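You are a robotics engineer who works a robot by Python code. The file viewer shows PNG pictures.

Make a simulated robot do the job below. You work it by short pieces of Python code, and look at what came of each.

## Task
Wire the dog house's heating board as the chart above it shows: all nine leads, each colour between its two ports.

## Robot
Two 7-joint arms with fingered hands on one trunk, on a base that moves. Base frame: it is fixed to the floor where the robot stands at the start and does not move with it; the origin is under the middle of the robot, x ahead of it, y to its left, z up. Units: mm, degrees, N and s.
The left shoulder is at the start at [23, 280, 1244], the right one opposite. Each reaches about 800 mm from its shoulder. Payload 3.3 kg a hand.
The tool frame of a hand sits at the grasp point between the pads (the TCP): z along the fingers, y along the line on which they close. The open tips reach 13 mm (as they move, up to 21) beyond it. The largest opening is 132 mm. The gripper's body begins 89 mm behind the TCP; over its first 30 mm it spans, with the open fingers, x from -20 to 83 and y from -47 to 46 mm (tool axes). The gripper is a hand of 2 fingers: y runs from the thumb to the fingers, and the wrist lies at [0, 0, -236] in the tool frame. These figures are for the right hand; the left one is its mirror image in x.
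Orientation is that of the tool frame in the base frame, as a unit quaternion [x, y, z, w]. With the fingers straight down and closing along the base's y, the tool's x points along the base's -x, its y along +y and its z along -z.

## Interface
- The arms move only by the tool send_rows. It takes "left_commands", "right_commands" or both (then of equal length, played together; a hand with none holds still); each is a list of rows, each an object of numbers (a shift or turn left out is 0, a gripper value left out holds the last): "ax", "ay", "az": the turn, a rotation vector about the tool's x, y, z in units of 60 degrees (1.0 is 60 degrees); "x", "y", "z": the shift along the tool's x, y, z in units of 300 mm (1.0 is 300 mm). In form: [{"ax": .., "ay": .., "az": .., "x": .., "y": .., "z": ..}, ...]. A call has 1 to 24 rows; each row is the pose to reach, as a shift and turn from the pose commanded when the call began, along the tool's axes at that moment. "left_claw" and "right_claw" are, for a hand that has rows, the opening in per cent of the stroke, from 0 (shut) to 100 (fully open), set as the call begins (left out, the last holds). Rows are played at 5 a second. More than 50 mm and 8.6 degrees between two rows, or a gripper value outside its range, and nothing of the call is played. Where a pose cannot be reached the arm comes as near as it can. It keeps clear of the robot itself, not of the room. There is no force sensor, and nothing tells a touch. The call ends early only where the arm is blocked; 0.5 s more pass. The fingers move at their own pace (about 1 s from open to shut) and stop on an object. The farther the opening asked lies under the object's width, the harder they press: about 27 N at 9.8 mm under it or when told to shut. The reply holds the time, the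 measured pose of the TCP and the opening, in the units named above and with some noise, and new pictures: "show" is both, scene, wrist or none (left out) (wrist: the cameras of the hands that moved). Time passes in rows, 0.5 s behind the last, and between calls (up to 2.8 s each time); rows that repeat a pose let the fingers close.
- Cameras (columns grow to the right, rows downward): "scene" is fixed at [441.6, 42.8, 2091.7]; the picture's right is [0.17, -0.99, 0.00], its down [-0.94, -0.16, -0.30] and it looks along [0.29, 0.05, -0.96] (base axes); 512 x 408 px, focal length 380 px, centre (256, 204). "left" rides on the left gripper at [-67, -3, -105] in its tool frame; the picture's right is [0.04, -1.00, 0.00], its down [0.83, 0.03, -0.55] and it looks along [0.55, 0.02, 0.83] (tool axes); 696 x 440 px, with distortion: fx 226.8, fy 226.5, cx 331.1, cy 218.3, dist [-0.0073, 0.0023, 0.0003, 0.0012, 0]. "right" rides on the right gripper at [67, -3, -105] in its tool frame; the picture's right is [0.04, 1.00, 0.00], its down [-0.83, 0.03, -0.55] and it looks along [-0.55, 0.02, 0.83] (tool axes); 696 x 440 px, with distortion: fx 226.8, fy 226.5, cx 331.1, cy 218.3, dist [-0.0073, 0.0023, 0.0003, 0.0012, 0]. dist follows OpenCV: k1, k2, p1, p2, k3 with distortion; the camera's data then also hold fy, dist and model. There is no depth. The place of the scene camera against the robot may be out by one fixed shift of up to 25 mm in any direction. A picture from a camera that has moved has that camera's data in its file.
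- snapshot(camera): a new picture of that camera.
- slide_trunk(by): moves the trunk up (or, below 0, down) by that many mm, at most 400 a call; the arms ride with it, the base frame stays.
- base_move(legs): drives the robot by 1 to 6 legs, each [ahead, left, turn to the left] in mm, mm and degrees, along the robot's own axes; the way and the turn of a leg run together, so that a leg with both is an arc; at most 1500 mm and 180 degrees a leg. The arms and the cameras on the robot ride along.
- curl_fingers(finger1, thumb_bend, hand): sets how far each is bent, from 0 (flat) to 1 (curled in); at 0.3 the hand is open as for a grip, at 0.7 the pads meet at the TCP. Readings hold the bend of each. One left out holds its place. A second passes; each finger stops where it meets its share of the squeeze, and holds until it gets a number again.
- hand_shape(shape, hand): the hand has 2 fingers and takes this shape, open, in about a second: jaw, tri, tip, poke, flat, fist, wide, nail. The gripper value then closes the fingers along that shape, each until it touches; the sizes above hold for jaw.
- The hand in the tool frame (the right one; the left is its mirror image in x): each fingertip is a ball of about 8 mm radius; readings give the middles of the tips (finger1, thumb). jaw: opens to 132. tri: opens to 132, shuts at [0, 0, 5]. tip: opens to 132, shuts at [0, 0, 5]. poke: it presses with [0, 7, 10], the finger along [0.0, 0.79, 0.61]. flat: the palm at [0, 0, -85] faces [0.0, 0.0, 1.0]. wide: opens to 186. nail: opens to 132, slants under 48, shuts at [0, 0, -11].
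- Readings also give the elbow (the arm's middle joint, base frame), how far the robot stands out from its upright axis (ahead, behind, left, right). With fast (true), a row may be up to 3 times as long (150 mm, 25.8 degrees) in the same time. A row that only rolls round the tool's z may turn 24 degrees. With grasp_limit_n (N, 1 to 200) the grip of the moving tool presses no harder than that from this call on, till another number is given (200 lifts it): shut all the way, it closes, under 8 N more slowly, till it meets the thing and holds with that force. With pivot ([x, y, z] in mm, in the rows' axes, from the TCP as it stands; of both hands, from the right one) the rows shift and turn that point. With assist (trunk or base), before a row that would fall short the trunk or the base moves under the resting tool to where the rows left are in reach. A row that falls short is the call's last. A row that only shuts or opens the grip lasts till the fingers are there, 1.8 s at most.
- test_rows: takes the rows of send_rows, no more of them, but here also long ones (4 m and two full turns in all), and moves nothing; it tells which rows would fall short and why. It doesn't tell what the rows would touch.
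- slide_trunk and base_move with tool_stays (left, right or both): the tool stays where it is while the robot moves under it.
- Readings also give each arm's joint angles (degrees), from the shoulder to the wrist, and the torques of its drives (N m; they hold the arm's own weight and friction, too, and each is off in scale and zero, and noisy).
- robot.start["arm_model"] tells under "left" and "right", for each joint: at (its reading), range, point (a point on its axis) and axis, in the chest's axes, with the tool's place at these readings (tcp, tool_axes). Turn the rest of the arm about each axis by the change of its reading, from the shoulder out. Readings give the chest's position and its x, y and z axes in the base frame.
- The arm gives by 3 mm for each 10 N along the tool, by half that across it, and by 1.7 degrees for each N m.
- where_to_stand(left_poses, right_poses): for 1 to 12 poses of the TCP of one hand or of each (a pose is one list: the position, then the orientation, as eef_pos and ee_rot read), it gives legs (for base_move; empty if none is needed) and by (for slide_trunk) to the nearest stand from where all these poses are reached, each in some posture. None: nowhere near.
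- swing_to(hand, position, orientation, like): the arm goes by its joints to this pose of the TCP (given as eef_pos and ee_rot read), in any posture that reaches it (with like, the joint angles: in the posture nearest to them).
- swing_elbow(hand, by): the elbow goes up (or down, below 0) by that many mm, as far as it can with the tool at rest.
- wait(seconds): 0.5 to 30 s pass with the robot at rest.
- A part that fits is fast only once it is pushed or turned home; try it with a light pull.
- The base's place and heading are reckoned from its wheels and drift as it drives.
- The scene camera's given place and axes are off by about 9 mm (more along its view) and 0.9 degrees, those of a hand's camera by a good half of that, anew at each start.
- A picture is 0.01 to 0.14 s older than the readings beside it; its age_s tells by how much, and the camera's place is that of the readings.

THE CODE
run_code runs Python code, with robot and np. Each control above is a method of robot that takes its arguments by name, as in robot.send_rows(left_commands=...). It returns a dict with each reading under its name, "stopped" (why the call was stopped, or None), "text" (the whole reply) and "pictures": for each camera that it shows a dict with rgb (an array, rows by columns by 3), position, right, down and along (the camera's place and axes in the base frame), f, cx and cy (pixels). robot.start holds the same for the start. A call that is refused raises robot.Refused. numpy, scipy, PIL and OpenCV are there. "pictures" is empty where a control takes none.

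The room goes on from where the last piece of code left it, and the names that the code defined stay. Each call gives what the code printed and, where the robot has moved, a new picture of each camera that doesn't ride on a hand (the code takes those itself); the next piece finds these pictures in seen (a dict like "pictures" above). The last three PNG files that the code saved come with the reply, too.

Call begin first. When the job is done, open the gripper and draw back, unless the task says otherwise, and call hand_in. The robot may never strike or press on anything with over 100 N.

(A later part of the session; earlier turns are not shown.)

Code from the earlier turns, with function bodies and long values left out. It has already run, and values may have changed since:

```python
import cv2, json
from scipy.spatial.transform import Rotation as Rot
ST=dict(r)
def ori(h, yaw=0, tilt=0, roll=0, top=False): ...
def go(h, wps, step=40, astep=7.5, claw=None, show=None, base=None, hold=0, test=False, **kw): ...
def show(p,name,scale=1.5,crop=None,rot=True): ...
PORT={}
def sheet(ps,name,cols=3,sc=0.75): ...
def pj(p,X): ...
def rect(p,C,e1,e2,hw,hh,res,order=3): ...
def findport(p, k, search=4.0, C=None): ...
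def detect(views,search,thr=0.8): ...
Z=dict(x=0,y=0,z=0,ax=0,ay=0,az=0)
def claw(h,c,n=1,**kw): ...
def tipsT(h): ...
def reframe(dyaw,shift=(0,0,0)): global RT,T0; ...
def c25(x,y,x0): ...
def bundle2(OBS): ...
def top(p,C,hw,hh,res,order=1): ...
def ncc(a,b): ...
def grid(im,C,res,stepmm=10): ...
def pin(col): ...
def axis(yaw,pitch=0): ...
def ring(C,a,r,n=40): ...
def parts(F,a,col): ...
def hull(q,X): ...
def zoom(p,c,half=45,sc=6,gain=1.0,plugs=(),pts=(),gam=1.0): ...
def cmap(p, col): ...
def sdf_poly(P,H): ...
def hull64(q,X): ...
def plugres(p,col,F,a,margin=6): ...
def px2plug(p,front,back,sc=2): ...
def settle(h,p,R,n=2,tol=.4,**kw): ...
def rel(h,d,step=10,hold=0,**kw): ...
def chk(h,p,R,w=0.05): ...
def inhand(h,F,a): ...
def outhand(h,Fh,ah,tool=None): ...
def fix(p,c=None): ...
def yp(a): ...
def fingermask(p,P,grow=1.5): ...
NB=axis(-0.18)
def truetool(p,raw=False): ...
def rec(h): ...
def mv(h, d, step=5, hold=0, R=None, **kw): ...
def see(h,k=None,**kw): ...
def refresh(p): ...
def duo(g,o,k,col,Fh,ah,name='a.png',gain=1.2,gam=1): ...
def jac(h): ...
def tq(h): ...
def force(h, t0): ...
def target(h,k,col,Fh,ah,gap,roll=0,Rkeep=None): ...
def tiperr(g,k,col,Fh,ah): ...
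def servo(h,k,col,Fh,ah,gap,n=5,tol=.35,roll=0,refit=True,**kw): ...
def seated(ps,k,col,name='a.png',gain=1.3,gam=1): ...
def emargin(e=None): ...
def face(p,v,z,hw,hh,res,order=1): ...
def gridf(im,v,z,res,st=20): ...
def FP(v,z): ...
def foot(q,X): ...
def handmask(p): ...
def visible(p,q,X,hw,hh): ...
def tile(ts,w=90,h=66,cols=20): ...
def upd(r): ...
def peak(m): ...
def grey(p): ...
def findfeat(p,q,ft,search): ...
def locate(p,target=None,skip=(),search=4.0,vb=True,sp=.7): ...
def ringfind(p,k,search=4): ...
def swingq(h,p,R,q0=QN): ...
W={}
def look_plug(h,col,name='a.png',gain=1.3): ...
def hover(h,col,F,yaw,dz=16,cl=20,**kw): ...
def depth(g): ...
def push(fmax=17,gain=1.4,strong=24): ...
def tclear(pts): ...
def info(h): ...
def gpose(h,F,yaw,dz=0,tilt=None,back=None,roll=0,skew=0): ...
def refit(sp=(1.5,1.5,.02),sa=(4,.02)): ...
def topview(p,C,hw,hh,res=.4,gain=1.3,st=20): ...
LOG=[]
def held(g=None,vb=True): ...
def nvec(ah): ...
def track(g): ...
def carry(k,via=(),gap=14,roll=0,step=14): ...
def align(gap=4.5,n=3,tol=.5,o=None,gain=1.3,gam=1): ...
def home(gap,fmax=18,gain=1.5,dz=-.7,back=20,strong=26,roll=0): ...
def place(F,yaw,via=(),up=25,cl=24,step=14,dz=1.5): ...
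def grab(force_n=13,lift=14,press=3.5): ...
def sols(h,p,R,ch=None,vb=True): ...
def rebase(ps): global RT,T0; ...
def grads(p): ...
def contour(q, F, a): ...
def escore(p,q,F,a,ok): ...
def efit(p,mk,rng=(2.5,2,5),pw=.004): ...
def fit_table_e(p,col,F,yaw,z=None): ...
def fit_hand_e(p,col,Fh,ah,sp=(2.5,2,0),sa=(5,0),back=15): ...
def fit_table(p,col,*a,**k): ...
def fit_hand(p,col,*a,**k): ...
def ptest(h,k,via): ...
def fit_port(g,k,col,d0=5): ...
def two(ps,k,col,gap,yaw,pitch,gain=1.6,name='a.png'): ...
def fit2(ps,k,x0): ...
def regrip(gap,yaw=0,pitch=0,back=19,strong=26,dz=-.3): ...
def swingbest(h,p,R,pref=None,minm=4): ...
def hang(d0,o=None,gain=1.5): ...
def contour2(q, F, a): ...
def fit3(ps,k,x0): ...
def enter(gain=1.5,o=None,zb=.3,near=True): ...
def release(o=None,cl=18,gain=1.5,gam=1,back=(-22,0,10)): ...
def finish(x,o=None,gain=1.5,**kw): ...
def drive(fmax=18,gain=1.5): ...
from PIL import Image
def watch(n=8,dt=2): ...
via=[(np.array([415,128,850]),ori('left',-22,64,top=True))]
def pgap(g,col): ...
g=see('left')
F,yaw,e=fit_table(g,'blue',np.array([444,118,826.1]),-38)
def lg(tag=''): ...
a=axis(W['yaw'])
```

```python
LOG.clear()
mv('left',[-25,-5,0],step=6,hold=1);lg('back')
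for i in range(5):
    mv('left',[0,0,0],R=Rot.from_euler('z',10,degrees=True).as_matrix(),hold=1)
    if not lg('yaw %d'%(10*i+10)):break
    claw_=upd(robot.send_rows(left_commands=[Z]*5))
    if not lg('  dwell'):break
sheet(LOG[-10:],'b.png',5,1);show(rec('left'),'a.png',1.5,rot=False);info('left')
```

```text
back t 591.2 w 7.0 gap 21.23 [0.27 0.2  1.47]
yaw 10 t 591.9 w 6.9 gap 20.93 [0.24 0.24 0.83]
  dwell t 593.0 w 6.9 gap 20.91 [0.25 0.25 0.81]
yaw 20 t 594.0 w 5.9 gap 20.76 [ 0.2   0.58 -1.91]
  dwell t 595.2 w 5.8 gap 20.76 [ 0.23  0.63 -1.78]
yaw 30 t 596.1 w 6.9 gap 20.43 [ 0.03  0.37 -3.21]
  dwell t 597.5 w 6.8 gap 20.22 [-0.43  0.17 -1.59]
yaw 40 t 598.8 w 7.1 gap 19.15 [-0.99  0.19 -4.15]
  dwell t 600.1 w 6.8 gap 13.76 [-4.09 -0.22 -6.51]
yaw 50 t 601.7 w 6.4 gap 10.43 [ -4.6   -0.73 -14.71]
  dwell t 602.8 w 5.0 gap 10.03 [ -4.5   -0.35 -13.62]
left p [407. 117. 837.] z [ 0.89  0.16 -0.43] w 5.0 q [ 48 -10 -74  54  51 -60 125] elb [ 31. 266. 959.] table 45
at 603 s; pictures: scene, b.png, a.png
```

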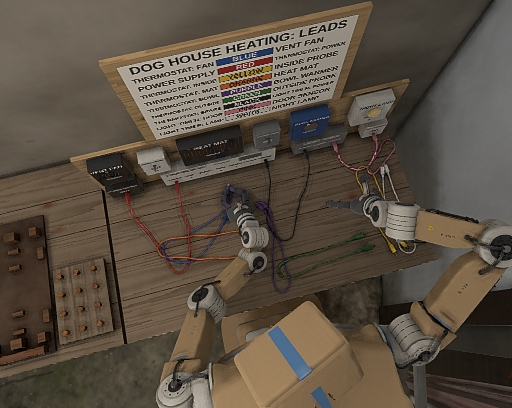

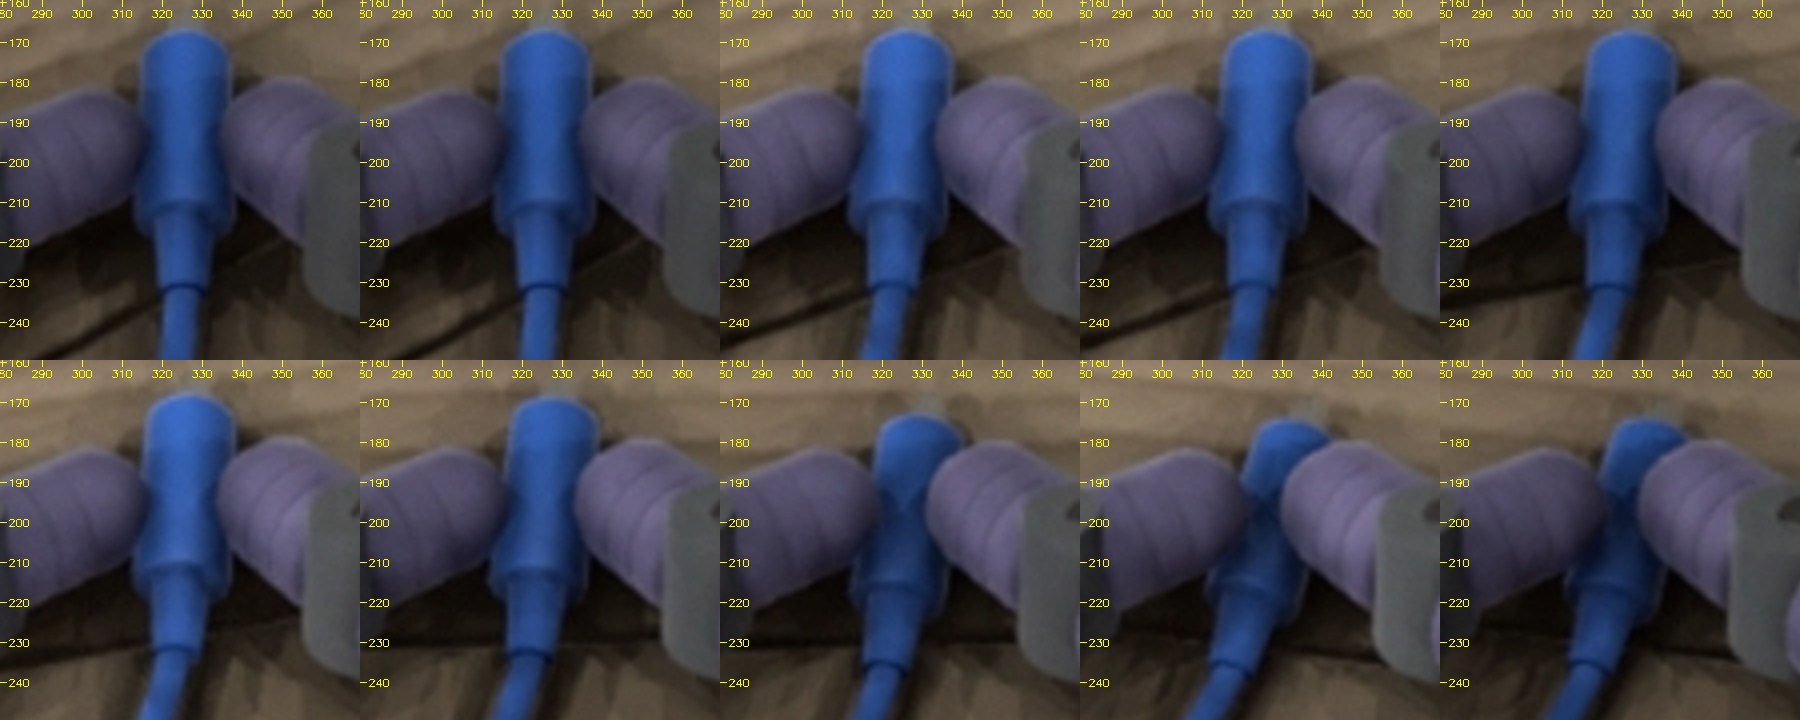

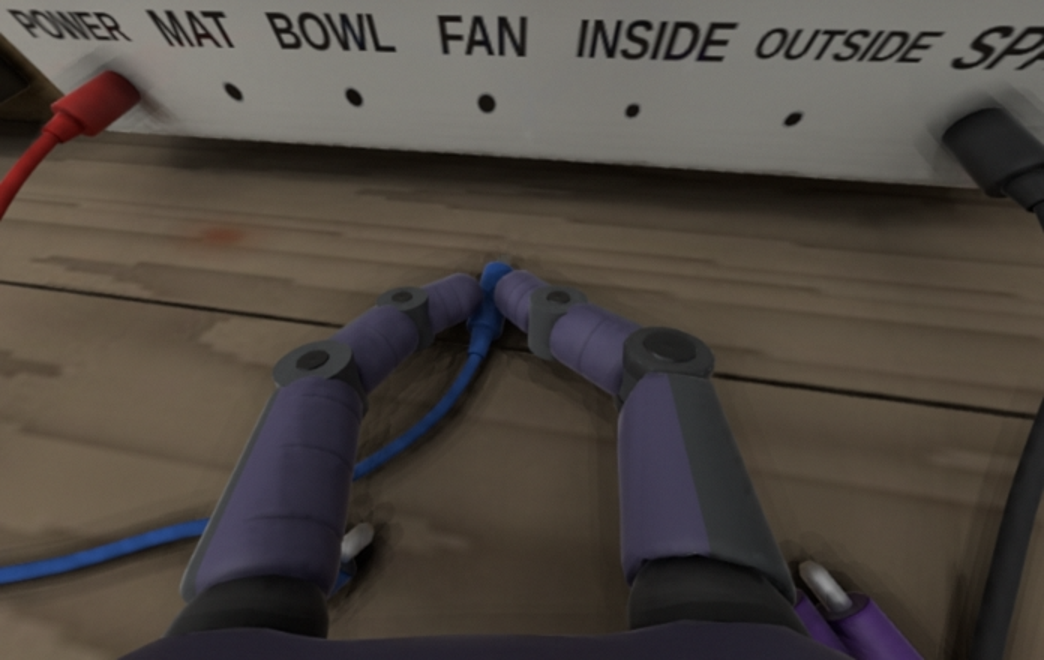

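```python
claw('left',22,3,grasp_limit_n=13);mv('left',[0,0,20],step=10,hold=1)
g=see('left',vb=False);F,yaw,e=fit_table(g,'blue',np.array([425,112,826.1]),-25);print(F,yaw,e)
hover('left','blue',F,yaw,cl=19,back=18)
grab(force_n=22,lift=5);lg('start')
for i in range(6):
    mv('left',[0,0,0],R=Rot.from_euler('z',8,degrees=True).as_matrix(),hold=3)
    if not lg('yaw %d'%(W['yaw']+8*i+8)):break
    if pgap(rec('left'),'blue')<14:break
sheet(LOG[-10:],'b.png',5,1);show(rec('left'),'c.png',1.5,rot=False);info('left')
```

```text
[426.37 111.09 826.1 ] -29.14449414225024 0.15078246114862384
left p [404. 124. 848.] z [ 0.78 -0.44 -0.43] w 24.6 q [ 38  15 -43  83 -14 -36 130] elb [ 10. 402. 933.] table 61 
plug [426.34 110.97 826.1 ] -29.5 res 0.15 n 11
plug [426.29 111.01 826.1 ] -29.5 res 0.15 n 8
touch 2 [-3.1   0.96 -3.65] ball height 9.3 n 5 roll -0.0
held [-4.7  -1.58 20.65] [-0.43 -0.02  0.9 ] w 7.7 ball 9.35 res 0.15 [-0.61  2.11 -4.94]
  held t=613 w=6.8 [0.27 0.3  0.03] [[0.2, 9.6, 5.0], [0.6, -13.3, 4.5]]
start t 613.4 w 6.8 gap 18.84 [ 0.03  0.01 -0.  ]
yaw -22 t 614.5 w 7.1 gap 18.50 [-0.15  0.17 -0.53]
yaw -14 t 615.6 w 6.9 gap 18.60 [-0.11  0.19 -0.7 ]
yaw -6 t 616.7 w 8.0 gap 18.18 [-0.32  0.29 -1.87]
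yaw 1 t 617.8 w 7.7 gap 17.83 [-0.53  0.3  -2.23]
yaw 9 t 619.3 w 7.5 gap 16.03 [-1.4   0.22 -2.44]
yaw 17 t 621.2 w 5.5 gap 17.85 [-5.04  2.63 -1.2 ]
left p [409. 119. 838.] z [ 0.86  0.28 -0.44] w 5.5 q [ 55 -13 -84  46  42 -71 147] elb [ 48. 252. 985.] table 53
at 621 s; pictures: scene, a.png, b.png, c.png
```

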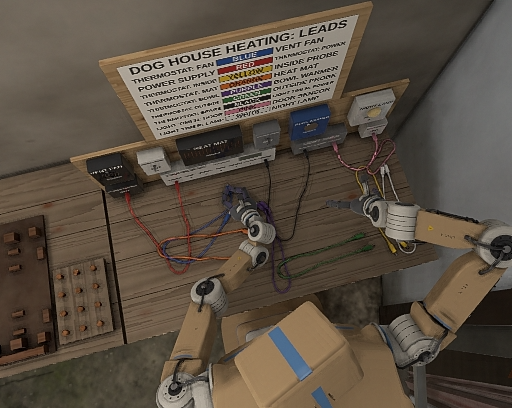

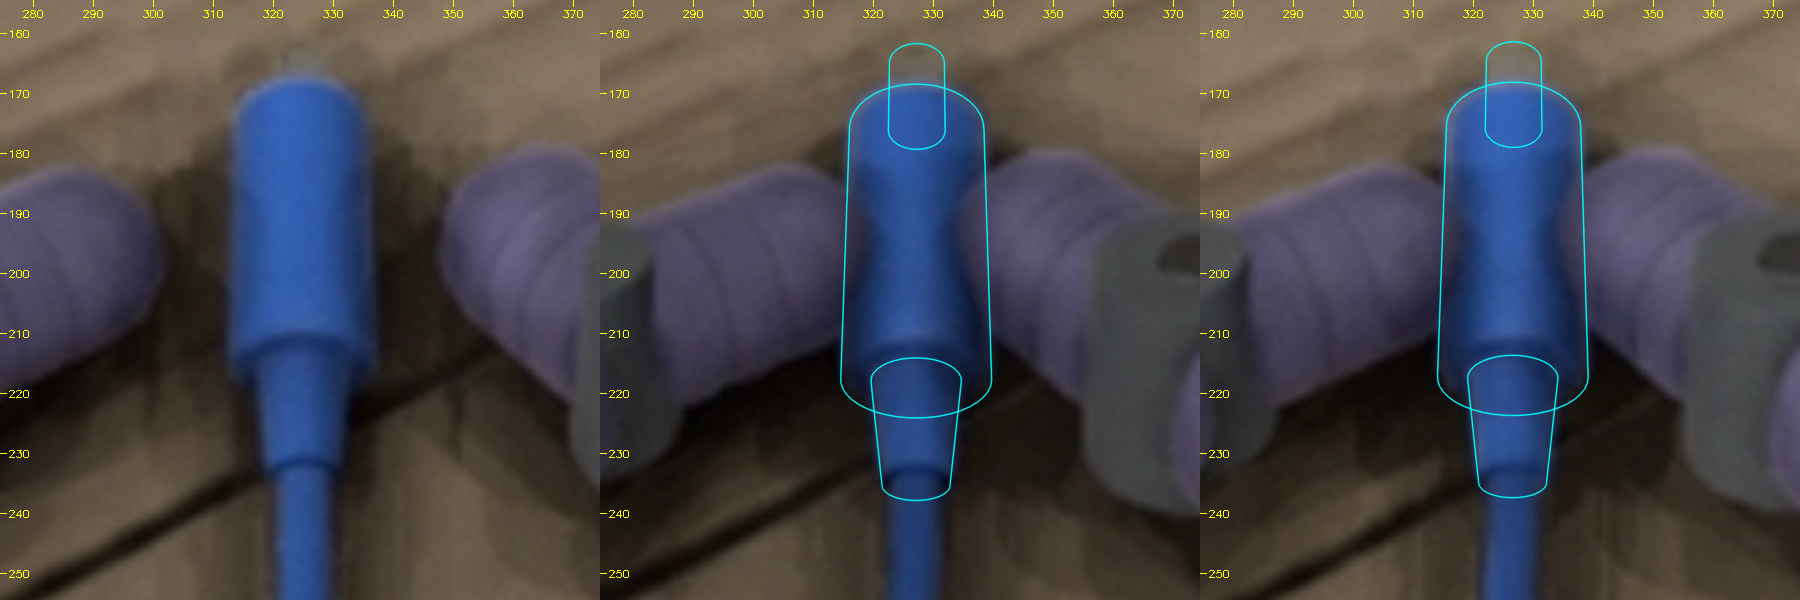

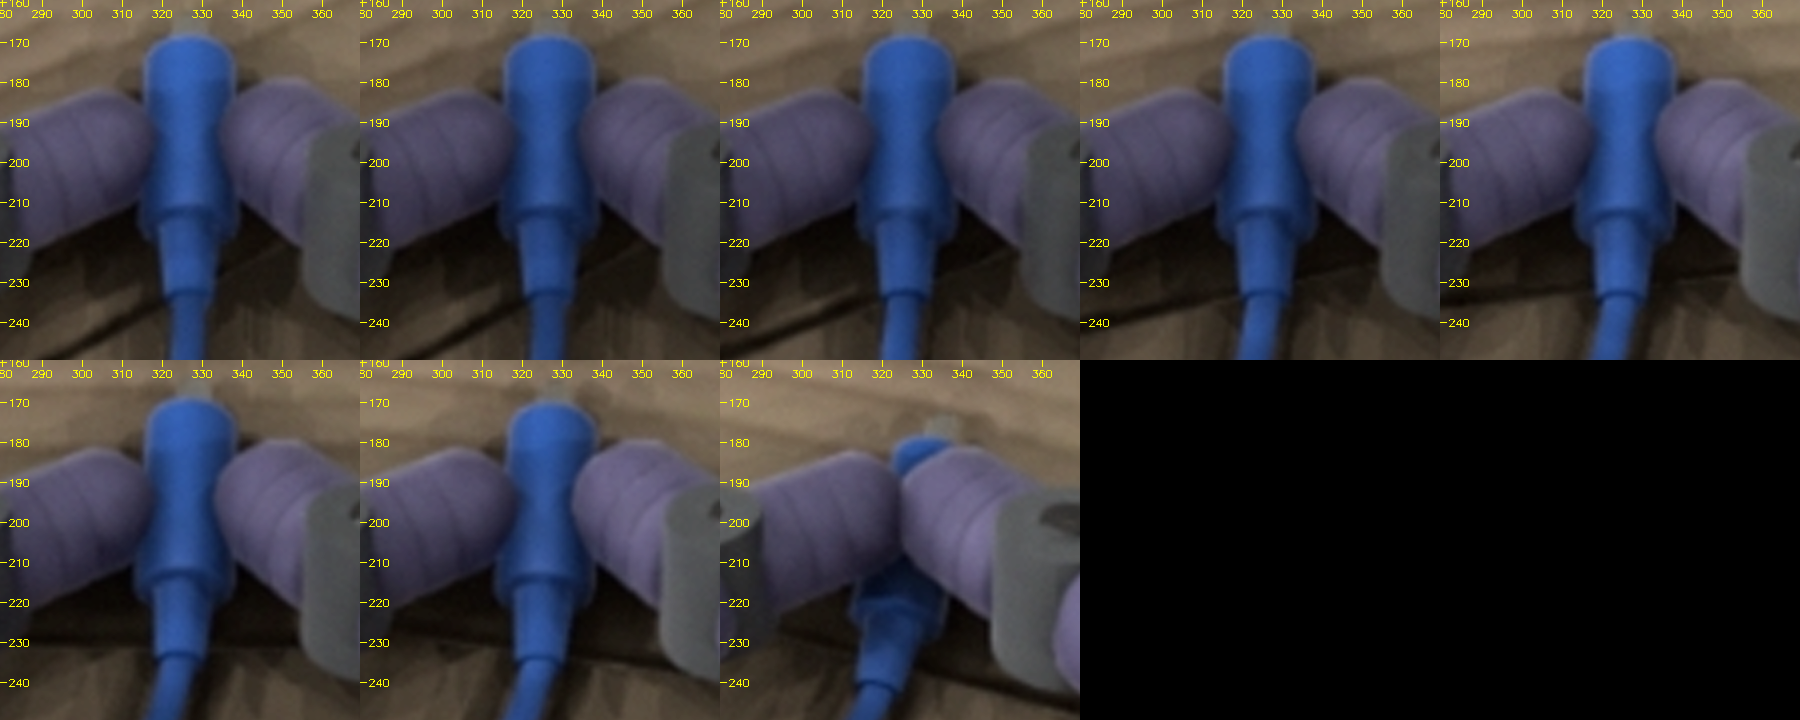

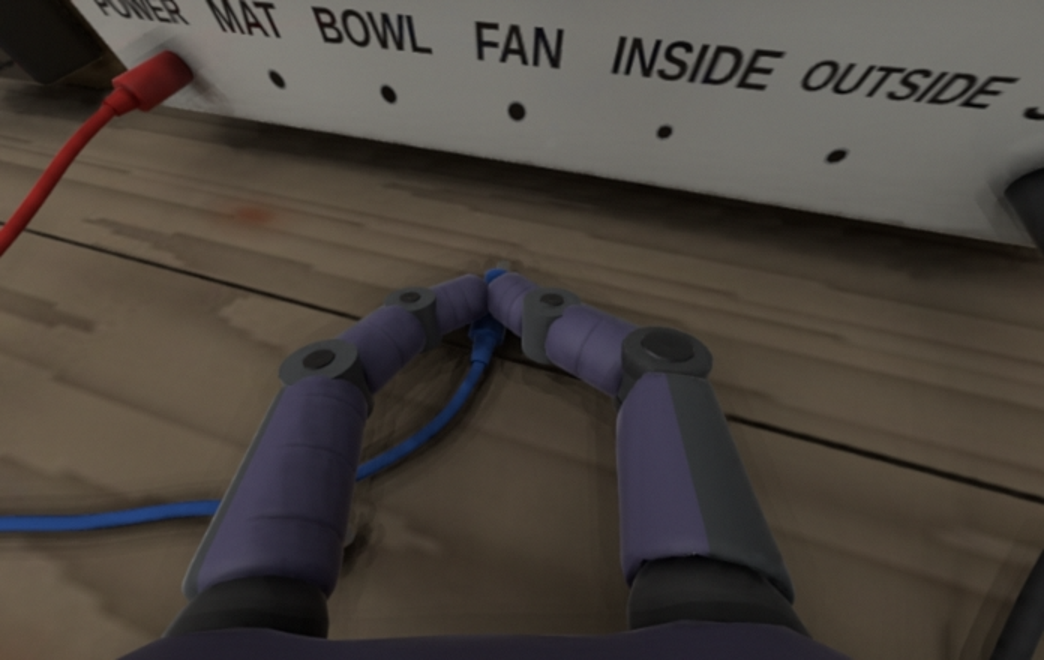

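```python
claw('left',26,3,grasp_limit_n=13);mv('left',[0,0,22],step=10,hold=1)
go('left',(np.array([370,130,915]),ori('left',-10,55,top=True)),step=20,claw=45)
g=see('left',vb=False);F,yaw,e=fit_table(g,'blue',np.array([425,116,826.1]),-20);print(F,yaw,e)
show(g,'a.png',1.5,rot=False)
Image.fromarray(topview(g,(340,170),170,130,.35).astype(np.uint8)).save('b.png')
```

```text
[428.23 115.55 826.1 ] -23.58941563188931 0.09764753314151822
at 626 s; pictures: scene, a.png, b.png
```

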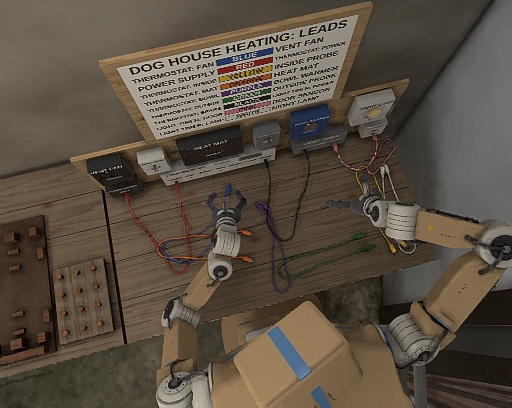

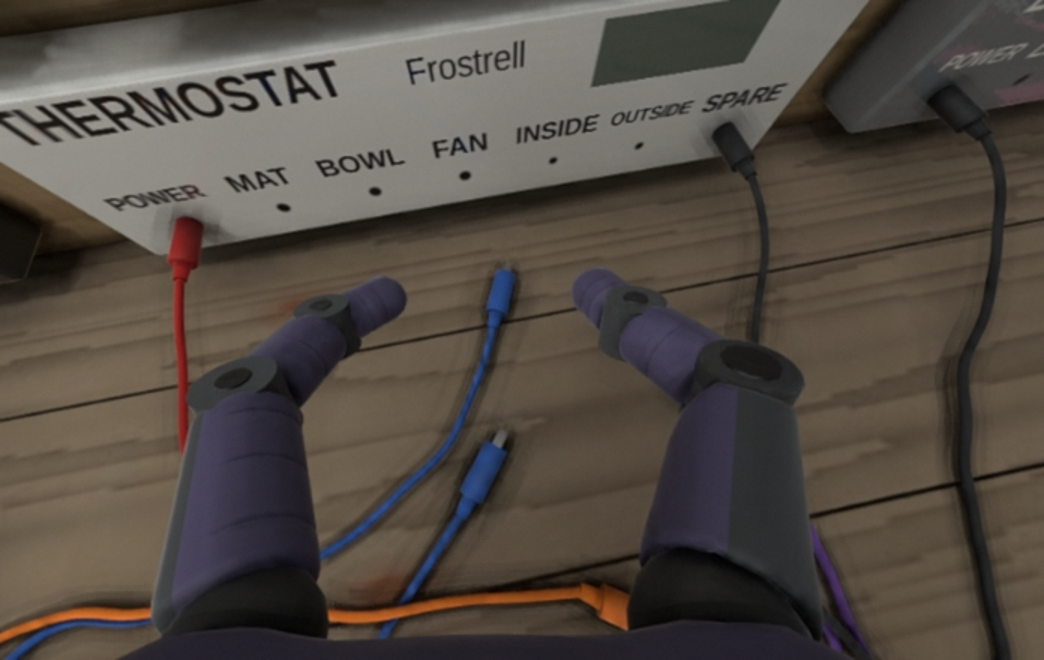

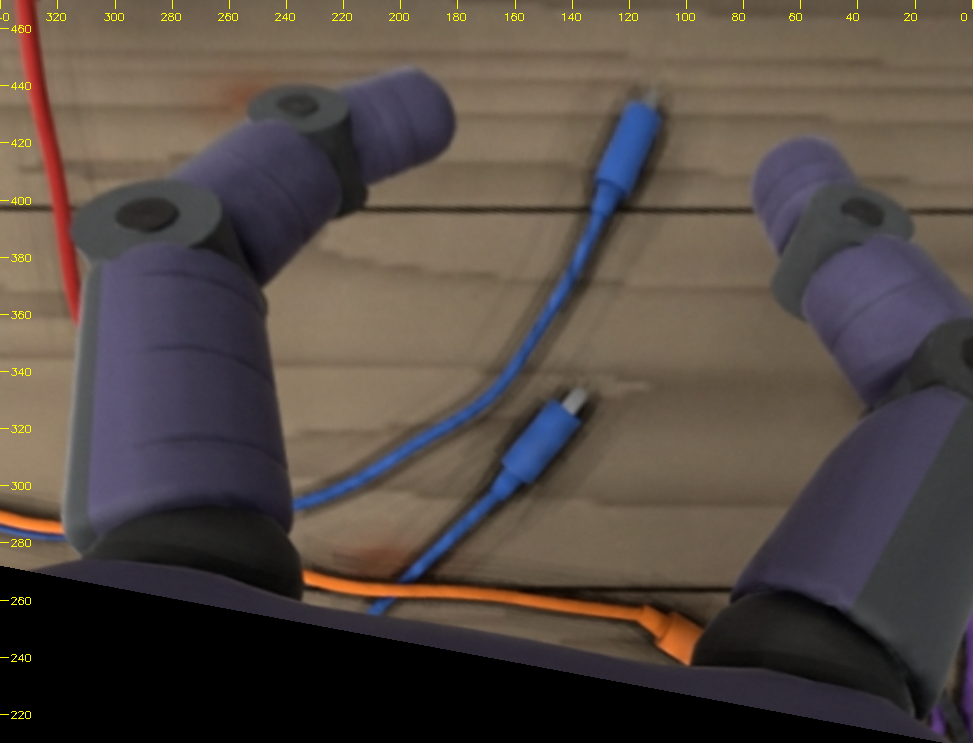

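```python
def fly(k,via=(),gap=7,step=10,roll=0):
    h,col=W['h'],W['col'];W['k']=k
    P,R=target(h,k,col,W['Fh'],W['ah'],gap,roll)
    r=go(h,list(via)+[(P-NB*7,R),(P,R)],base=truetool(W['g']) if W['g']['n']>5 else None,step=step,astep=5,hold=1);info(h)
    if r.get('stopped'):raise RuntimeError('short')
    g=see(h,None,skip=[k],vb=False);print(' arrived',track(g),'gap px %.1f'%pgap(g,col))
go('left',gpose('left',F,yaw,40,back=18),claw=19,step=20)
hover('left','blue',F,yaw,cl=19,back=18)
grab(force_n=10,lift=8)
fly('tfan')
align(gain=1.3,gap=6,n=1)
print(pgap(W['g'],'blue'))
x=enter(1.3,None);print(x)
```

```text
left p [410. 124. 847.] z [ 0.82 -0.36 -0.44] w 25.8 q [ 30   3 -29  83  -6 -42 109] elb [-16. 348. 909.] table 33 
plug [428.61 115.53 826.1 ] -23.5 res 0.15 n 11
plug [428.56 115.53 826.1 ] -23.5 res 0.16 n 9
touch 3 [ 1.99 -0.   -4.6 ] ball height 9.5 n 7 roll 0.3
held [-4.84 -2.02 21.03] [-0.43 -0.04  0.9 ] w 7.3 ball 9.48 res 0.15 [-1.21  1.67 -5.66]
  held t=634 w=7.4 [ 0.03  0.35 -0.22] [[0.1, 10.9, 4.9], [-0.1, -13.7, 4.8]]
left p [441. 128. 868.] z [ 0.9   0.04 -0.43] w 7.3 q [ 41 -11 -46  63  43 -46 100] elb [ 18. 268. 947.] table 72 
 arrived [ 0.3   0.01 -0.17] gap px 19.3
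 servo [-7.    0.55  0.16] [-0.23  0.11] 21 0
 servo [-5.88 -0.88  0.73] [-0.21  0.09] 21 [-0.06 -0.1   0.03]
tip-port [-5.88 -0.88  0.73] yaw,pitch [-0.21  0.09]
18.965551376342773
 near [-2.14 -0.35 -0.95]
 f [ 3.46 -0.3  -0.64] hand [0.24 0.08 0.17] plug [-0.37 -0.13  0.44] slip -0.6 yaw -0.2 lost 1.2
 f [ 3.73 -0.79 -0.09] hand [ 1.83 -1.03  0.36] plug [0.79 0.05 0.63] slip -1.0 yaw 2.3 lost 3.1
 f [ 5.62 -0.5  -0.34] hand [ 3.51 -1.09  0.45] plug [1.8  0.19 0.72] slip -1.7 yaw 2.0 lost 4.3
 f [ 8.18  0.1  -0.05] hand [ 5.27 -1.03  0.26] plug [ 3.2  -0.09  0.53] slip -2.1 yaw 1.1 lost 5.1
hang gap,yaw,pitch [ 6.35 -0.77  2.5   0.03 -0.04] -2.7
[ 6.35 -0.77  2.5   0.03 -0.04]
at 644 s; pictures: scene, a.png, c.png, b.png
```

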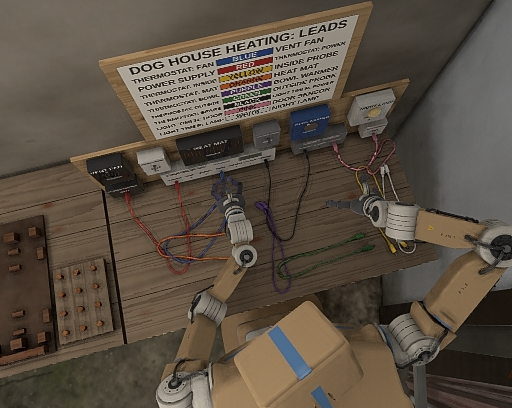

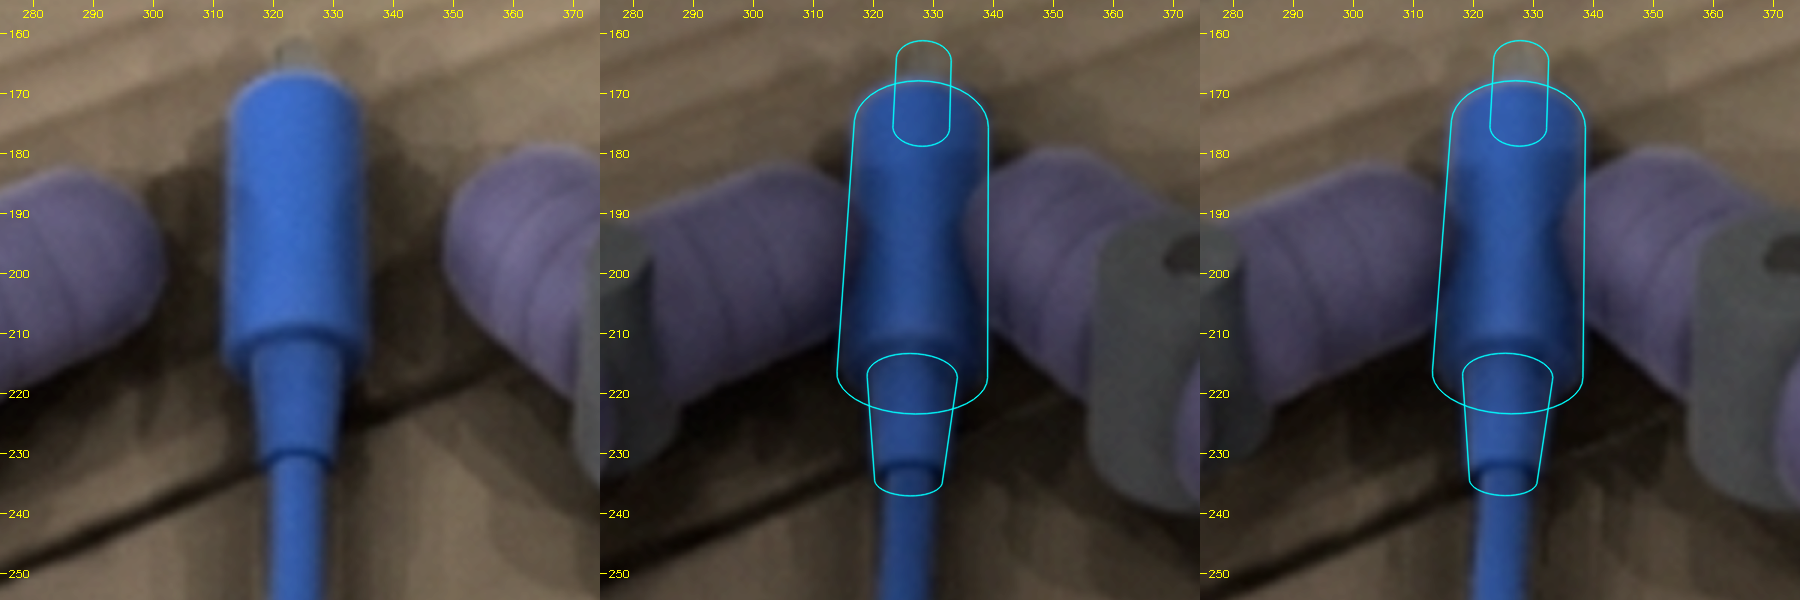

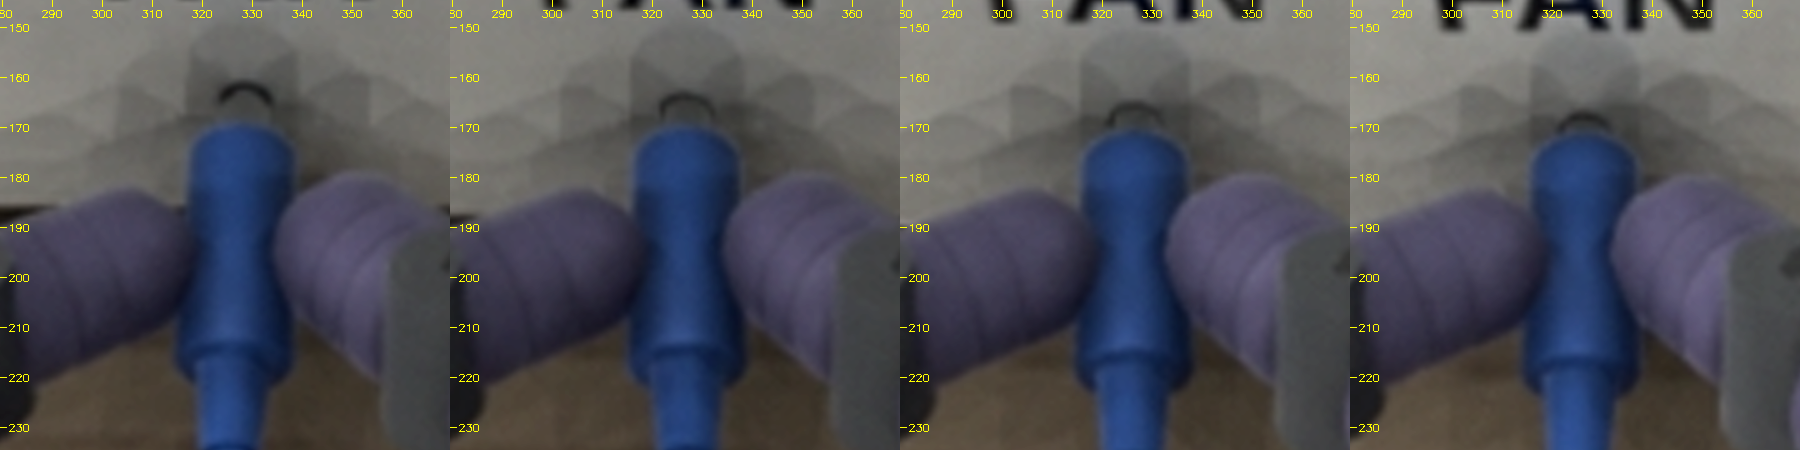

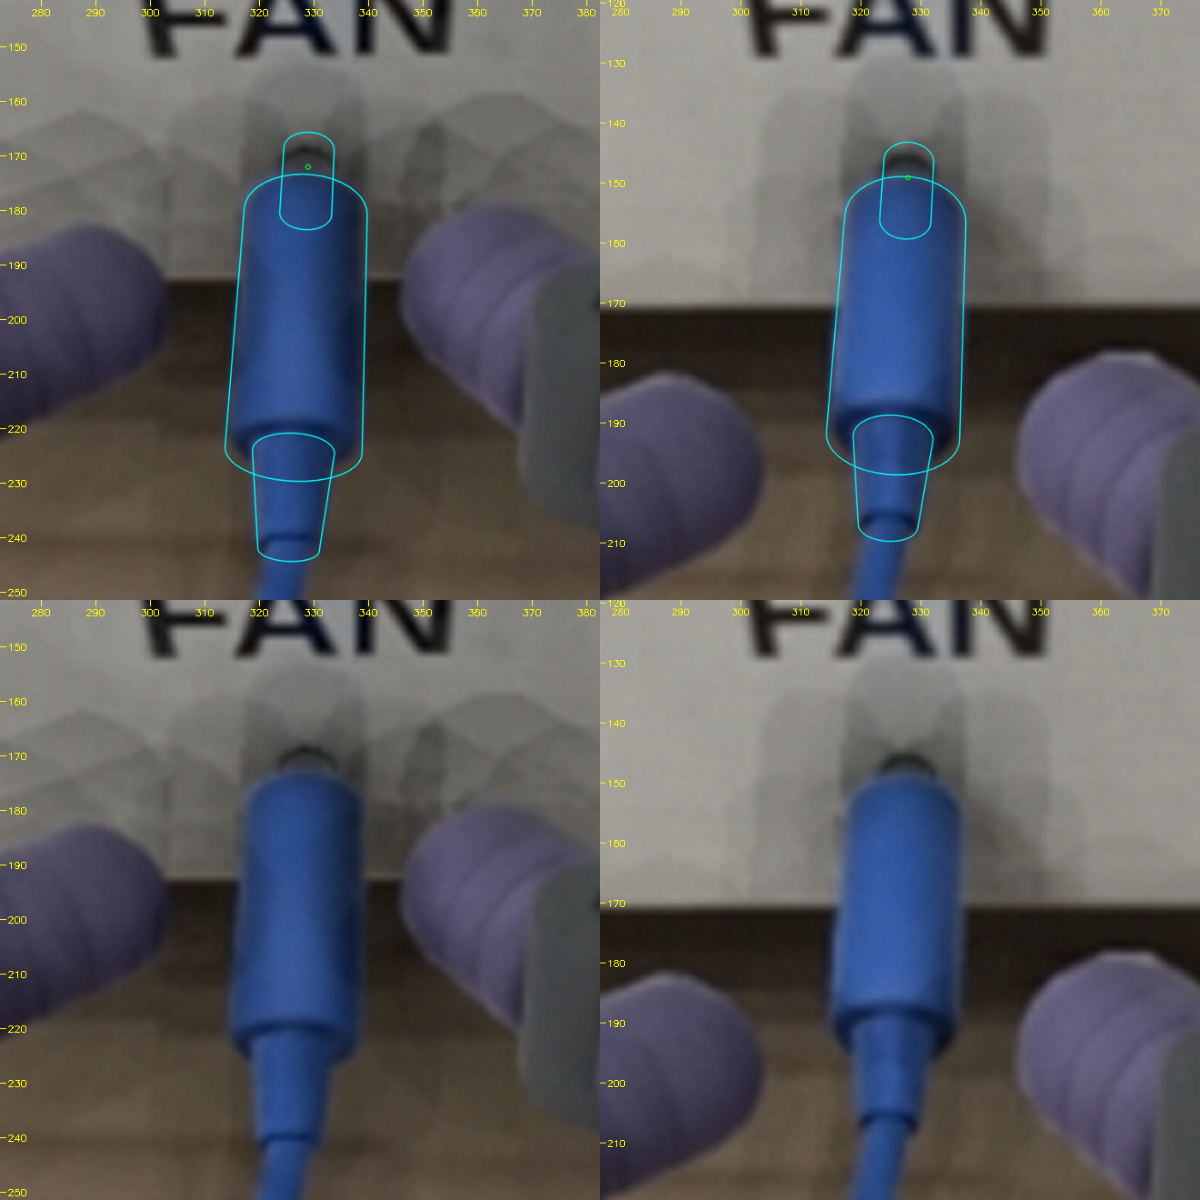

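```python
ok=finish(x,None,1.3);print(ok);info('left')
```

```text
regrip off [-0.37  0.56 -0.28] 20
closed [-1.71  0.82 -0.05] 9.1
 f [ 5.89 -0.67 -0.22] hand [-5.84 -0.21 -0.25] plug gap 6.4 slip -0.6
 f [13.77 -1.78  0.31] hand [-4.73 -0.66  0.2 ] plug gap 6.1 slip -1.3
 f [19.56 -1.95 -0.39] hand [-3.88 -0.76 -0.37] plug gap 5.4 slip -1.5
 f [21.71  0.46  0.38] hand [-2.94 -0.45 -0.16] plug gap 4.9 slip -1.9
 f [21.78  0.44 -1.48] hand [ 0.73 -0.73  0.94] plug gap 1.8 slip -2.5
 f [26.3   0.54 -1.1 ] hand [ 1.39 -0.89  1.45] plug gap 1.8 slip -3.2
 f [29.1   0.82 -2.25] hand [ 2.92 -0.97  1.9 ] plug gap 2.0 slip -4.9
 f [25.63  2.05 -2.44] hand [ 5.45 -0.93  2.62] plug gap 2.2 slip -7.7
STOP
False
left p [461. 127. 868.] z [ 0.9  -0.02 -0.44] w 11.6 q [ 44 -11 -40  59  32 -43 104] elb [ 28. 269. 955.] table 83
at 650 s; pictures: scene, a.png
```

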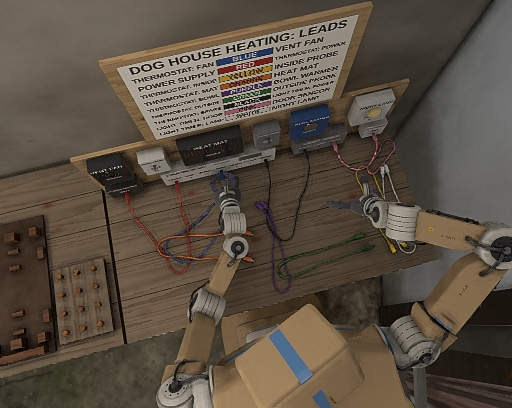

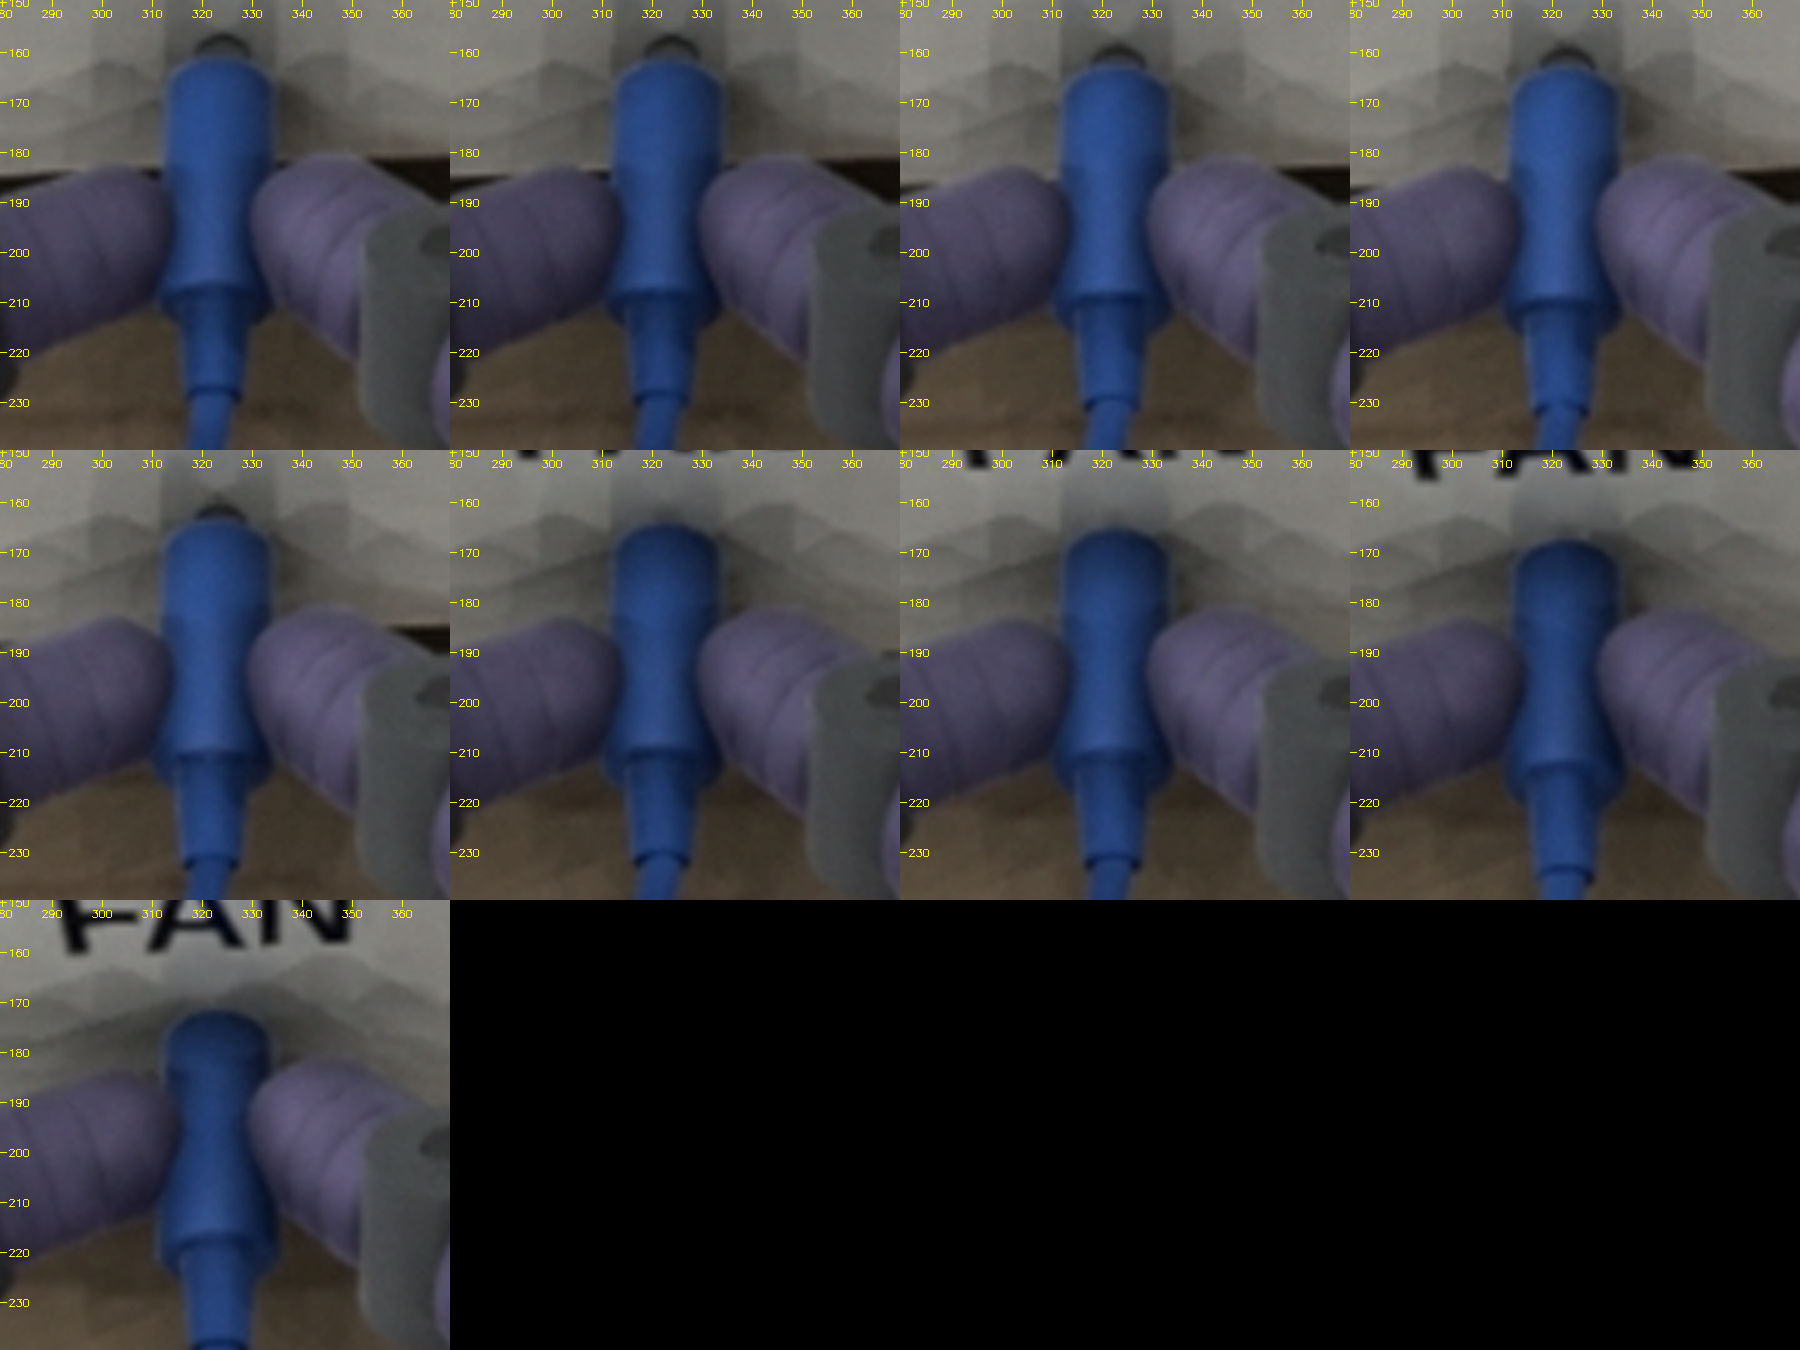

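```python
release(None,gain=1.3)
mv('left',[-35,0,55],step=15)
go('left',(np.array([330,300,990]),ori('left',-10,50,top=True)),step=30);info('left')
Pob=np.array([400,40,900]);Rob=ori('right',72,68,top=True)
sols('right',Pob,Rob);sols('right',Pob+[-20,-40,60],Rob)
```

```text
unloaded 10.2 [ 6.13  3.92 -1.59]
hang gap,yaw,pitch [ 0.82 -1.54 -1.15  0.06 -0.05] -2.6
left p [329. 300. 992.] z [ 0.76 -0.13 -0.64] w 25.0 q [  40   14  -26  121   52 -106   63] elb [ 24. 402. 943.] table 69 
   [  82.    8. -129.   32.   26.   42. -164.] elb [  95. -239. 1082.] margin 8 table 121 wall 312
   [ 77.   7. -83.  28. -33.  42. 139.] elb [  95. -231. 1080.] margin 26 table 121 wall 320
   [  96.   22. -131.   59.   22.   35. -168.] elb [  89. -309. 1154.] margin 4 table 181 wall 240
   [ 73.  17. -49.  43. -62.  19. 122.] elb [  86. -285. 1079.] margin 22 table 180 wall 262
   [ 77.  22. -67.  52. -47.  29. 138.] elb [  82. -306. 1090.] margin 34 table 180 wall 240
at 657 s; pictures: scene, b.png
```

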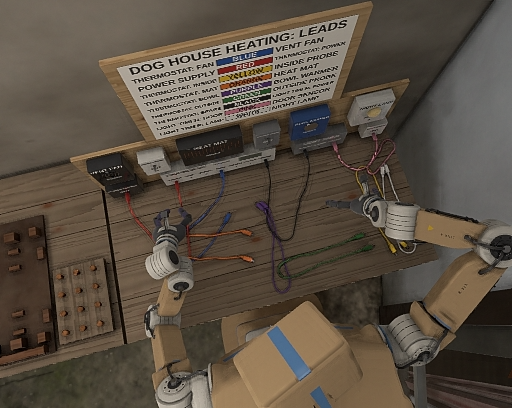

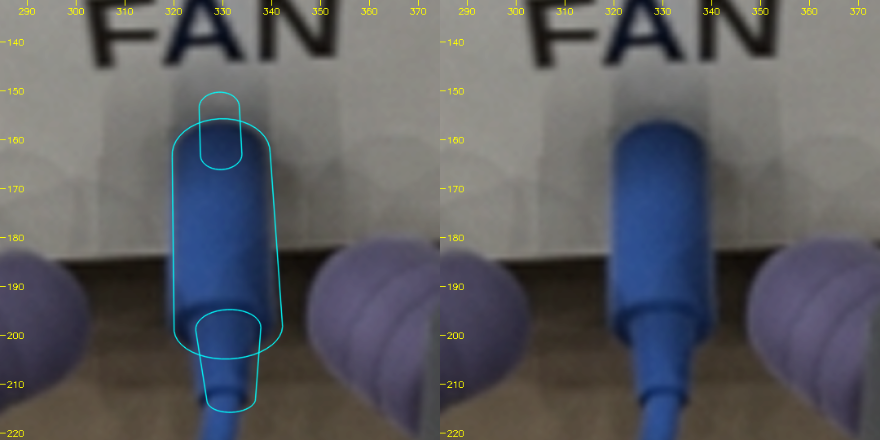

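```python
claw('right',10,1)
swingq('right',Pob+[-25,-40,70],Rob,[77,22,-67,52,-47,29,138]);
go('right',(Pob+[0,20,0],Rob),step=20,hold=2);info('right')
o=see('right',vb=False);print(o['n'])
def side(o,ks,name='a.png',gain=1.5):
    q=fix(o);ims=[]
    for k,col in ks:
        d=(PORT[k]-q['position'])@q['along'];half=int(np.clip(round(30*227/d/5)*5,15,60));sc=500//(2*half)+1
        for ov in(1,0):ims.append(cv2.resize(zoom(o,pj(q,PORT[k]-12*NB),half,sc,gain,[(PORT[k],NB,col)]*ov,(),1),(440,440)))
    sheet(ims,name,4,1)
side(o,[('tfan','blue'),('tpower','red')]);show(o,'b.png',1.5,rot=False)
```

```text
plan [ 75.  22. -60.  54. -53.  24. 135.] 0.0 [  81. -308. 1085.] 31
right p [374.   1. 971.] z [ 0.29  0.88 -0.37] w 12.1 q [ 74  23 -58  56 -54  22 135] elb [  76. -310. 1082.] table 193 wall 234
right p [400.  59. 900.] z [ 0.28  0.88 -0.38] w 12.1 q [ 77   3 -76  22 -41  40 130] elb [  99. -209. 1086.] table 122 wall 344
19
at 668 s; pictures: scene, a.png, b.png
```

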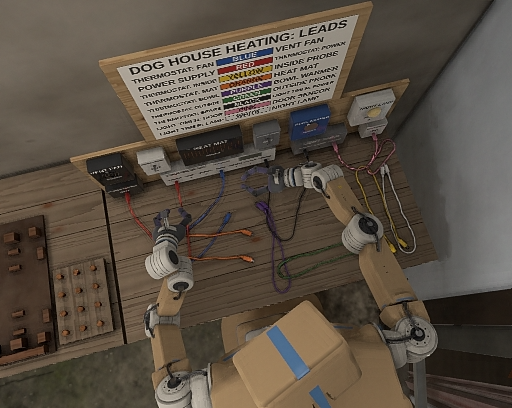

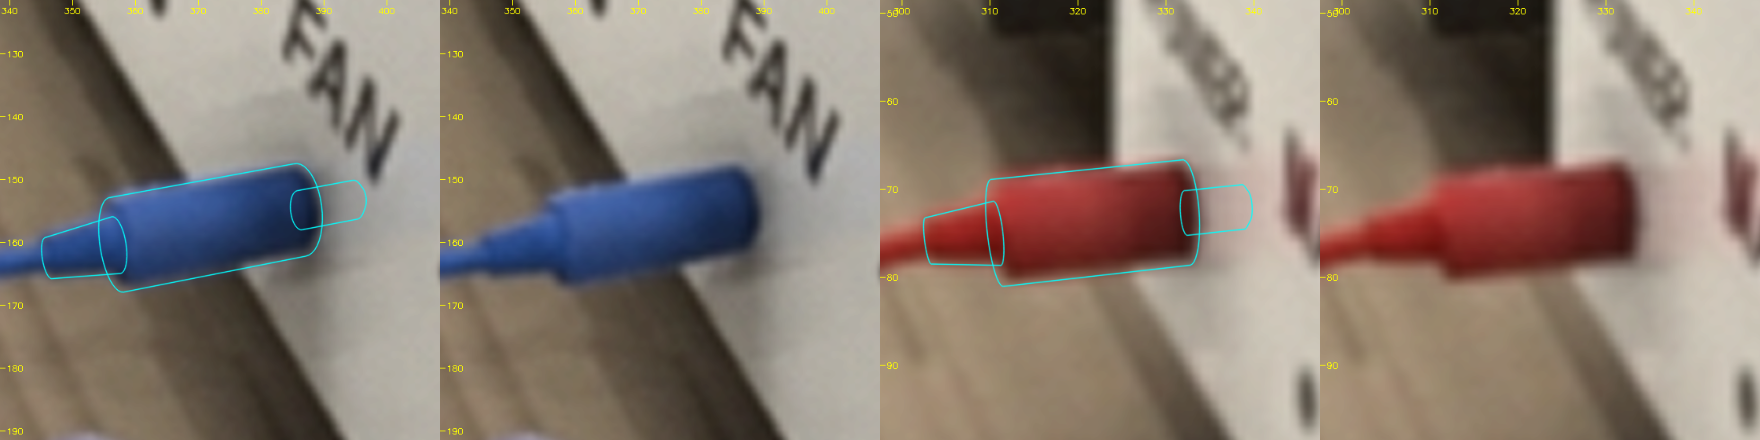

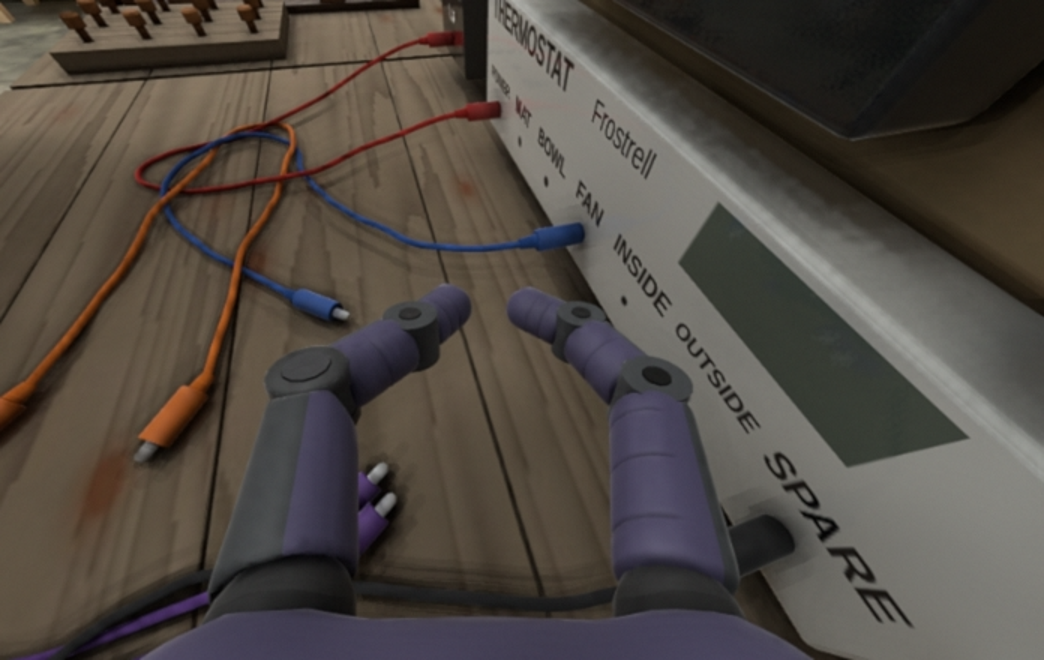

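```python
mv('right',[-30,-50,80],step=25)
go('right',(np.array([300,-120,1000]),ori('right',45,55,top=True)),step=30);info('right')
claw('left',100,1)
swingq('left',np.array([275,330,940]),ori('left',-60,30,top=True),[90,35,-110,85,-25,-30,-145]);info('left')
g=rec('left');show(g,'a.png',2,rot=False)
```

```text
right p [ 304. -120.  999.] z [ 0.58  0.59 -0.56] w 12.1 q [ 54  37 -18 107 -83 -19 173] elb [  13. -382. 1027.] table 152 wall 137
plan [ 134.   43. -147.  102.  -27.   23. -172.] 10.4 [  15.  528. 1287.] 0
Traceback (most recent call last):
  File "code114", line 5, in <module>
    swingq('left',np.array([275,330,940]),ori('left',-60,30,top=True),[90,35,-110,85,-25,-30,-145]);info('left')
    ~~~~~~^^^^^^^^^^^^^^^^^^^^^^^^^^^^^^^^^^^^^^^^^^^^^^^^^^^^^^^^^^^^^^^^^^^^^^^^^^^^^^^^^^^^^^^^^
  File "code47", line 16, in swingq
    assert e<3
           ^^^
AssertionError
at 672 s; pictures: scene
```

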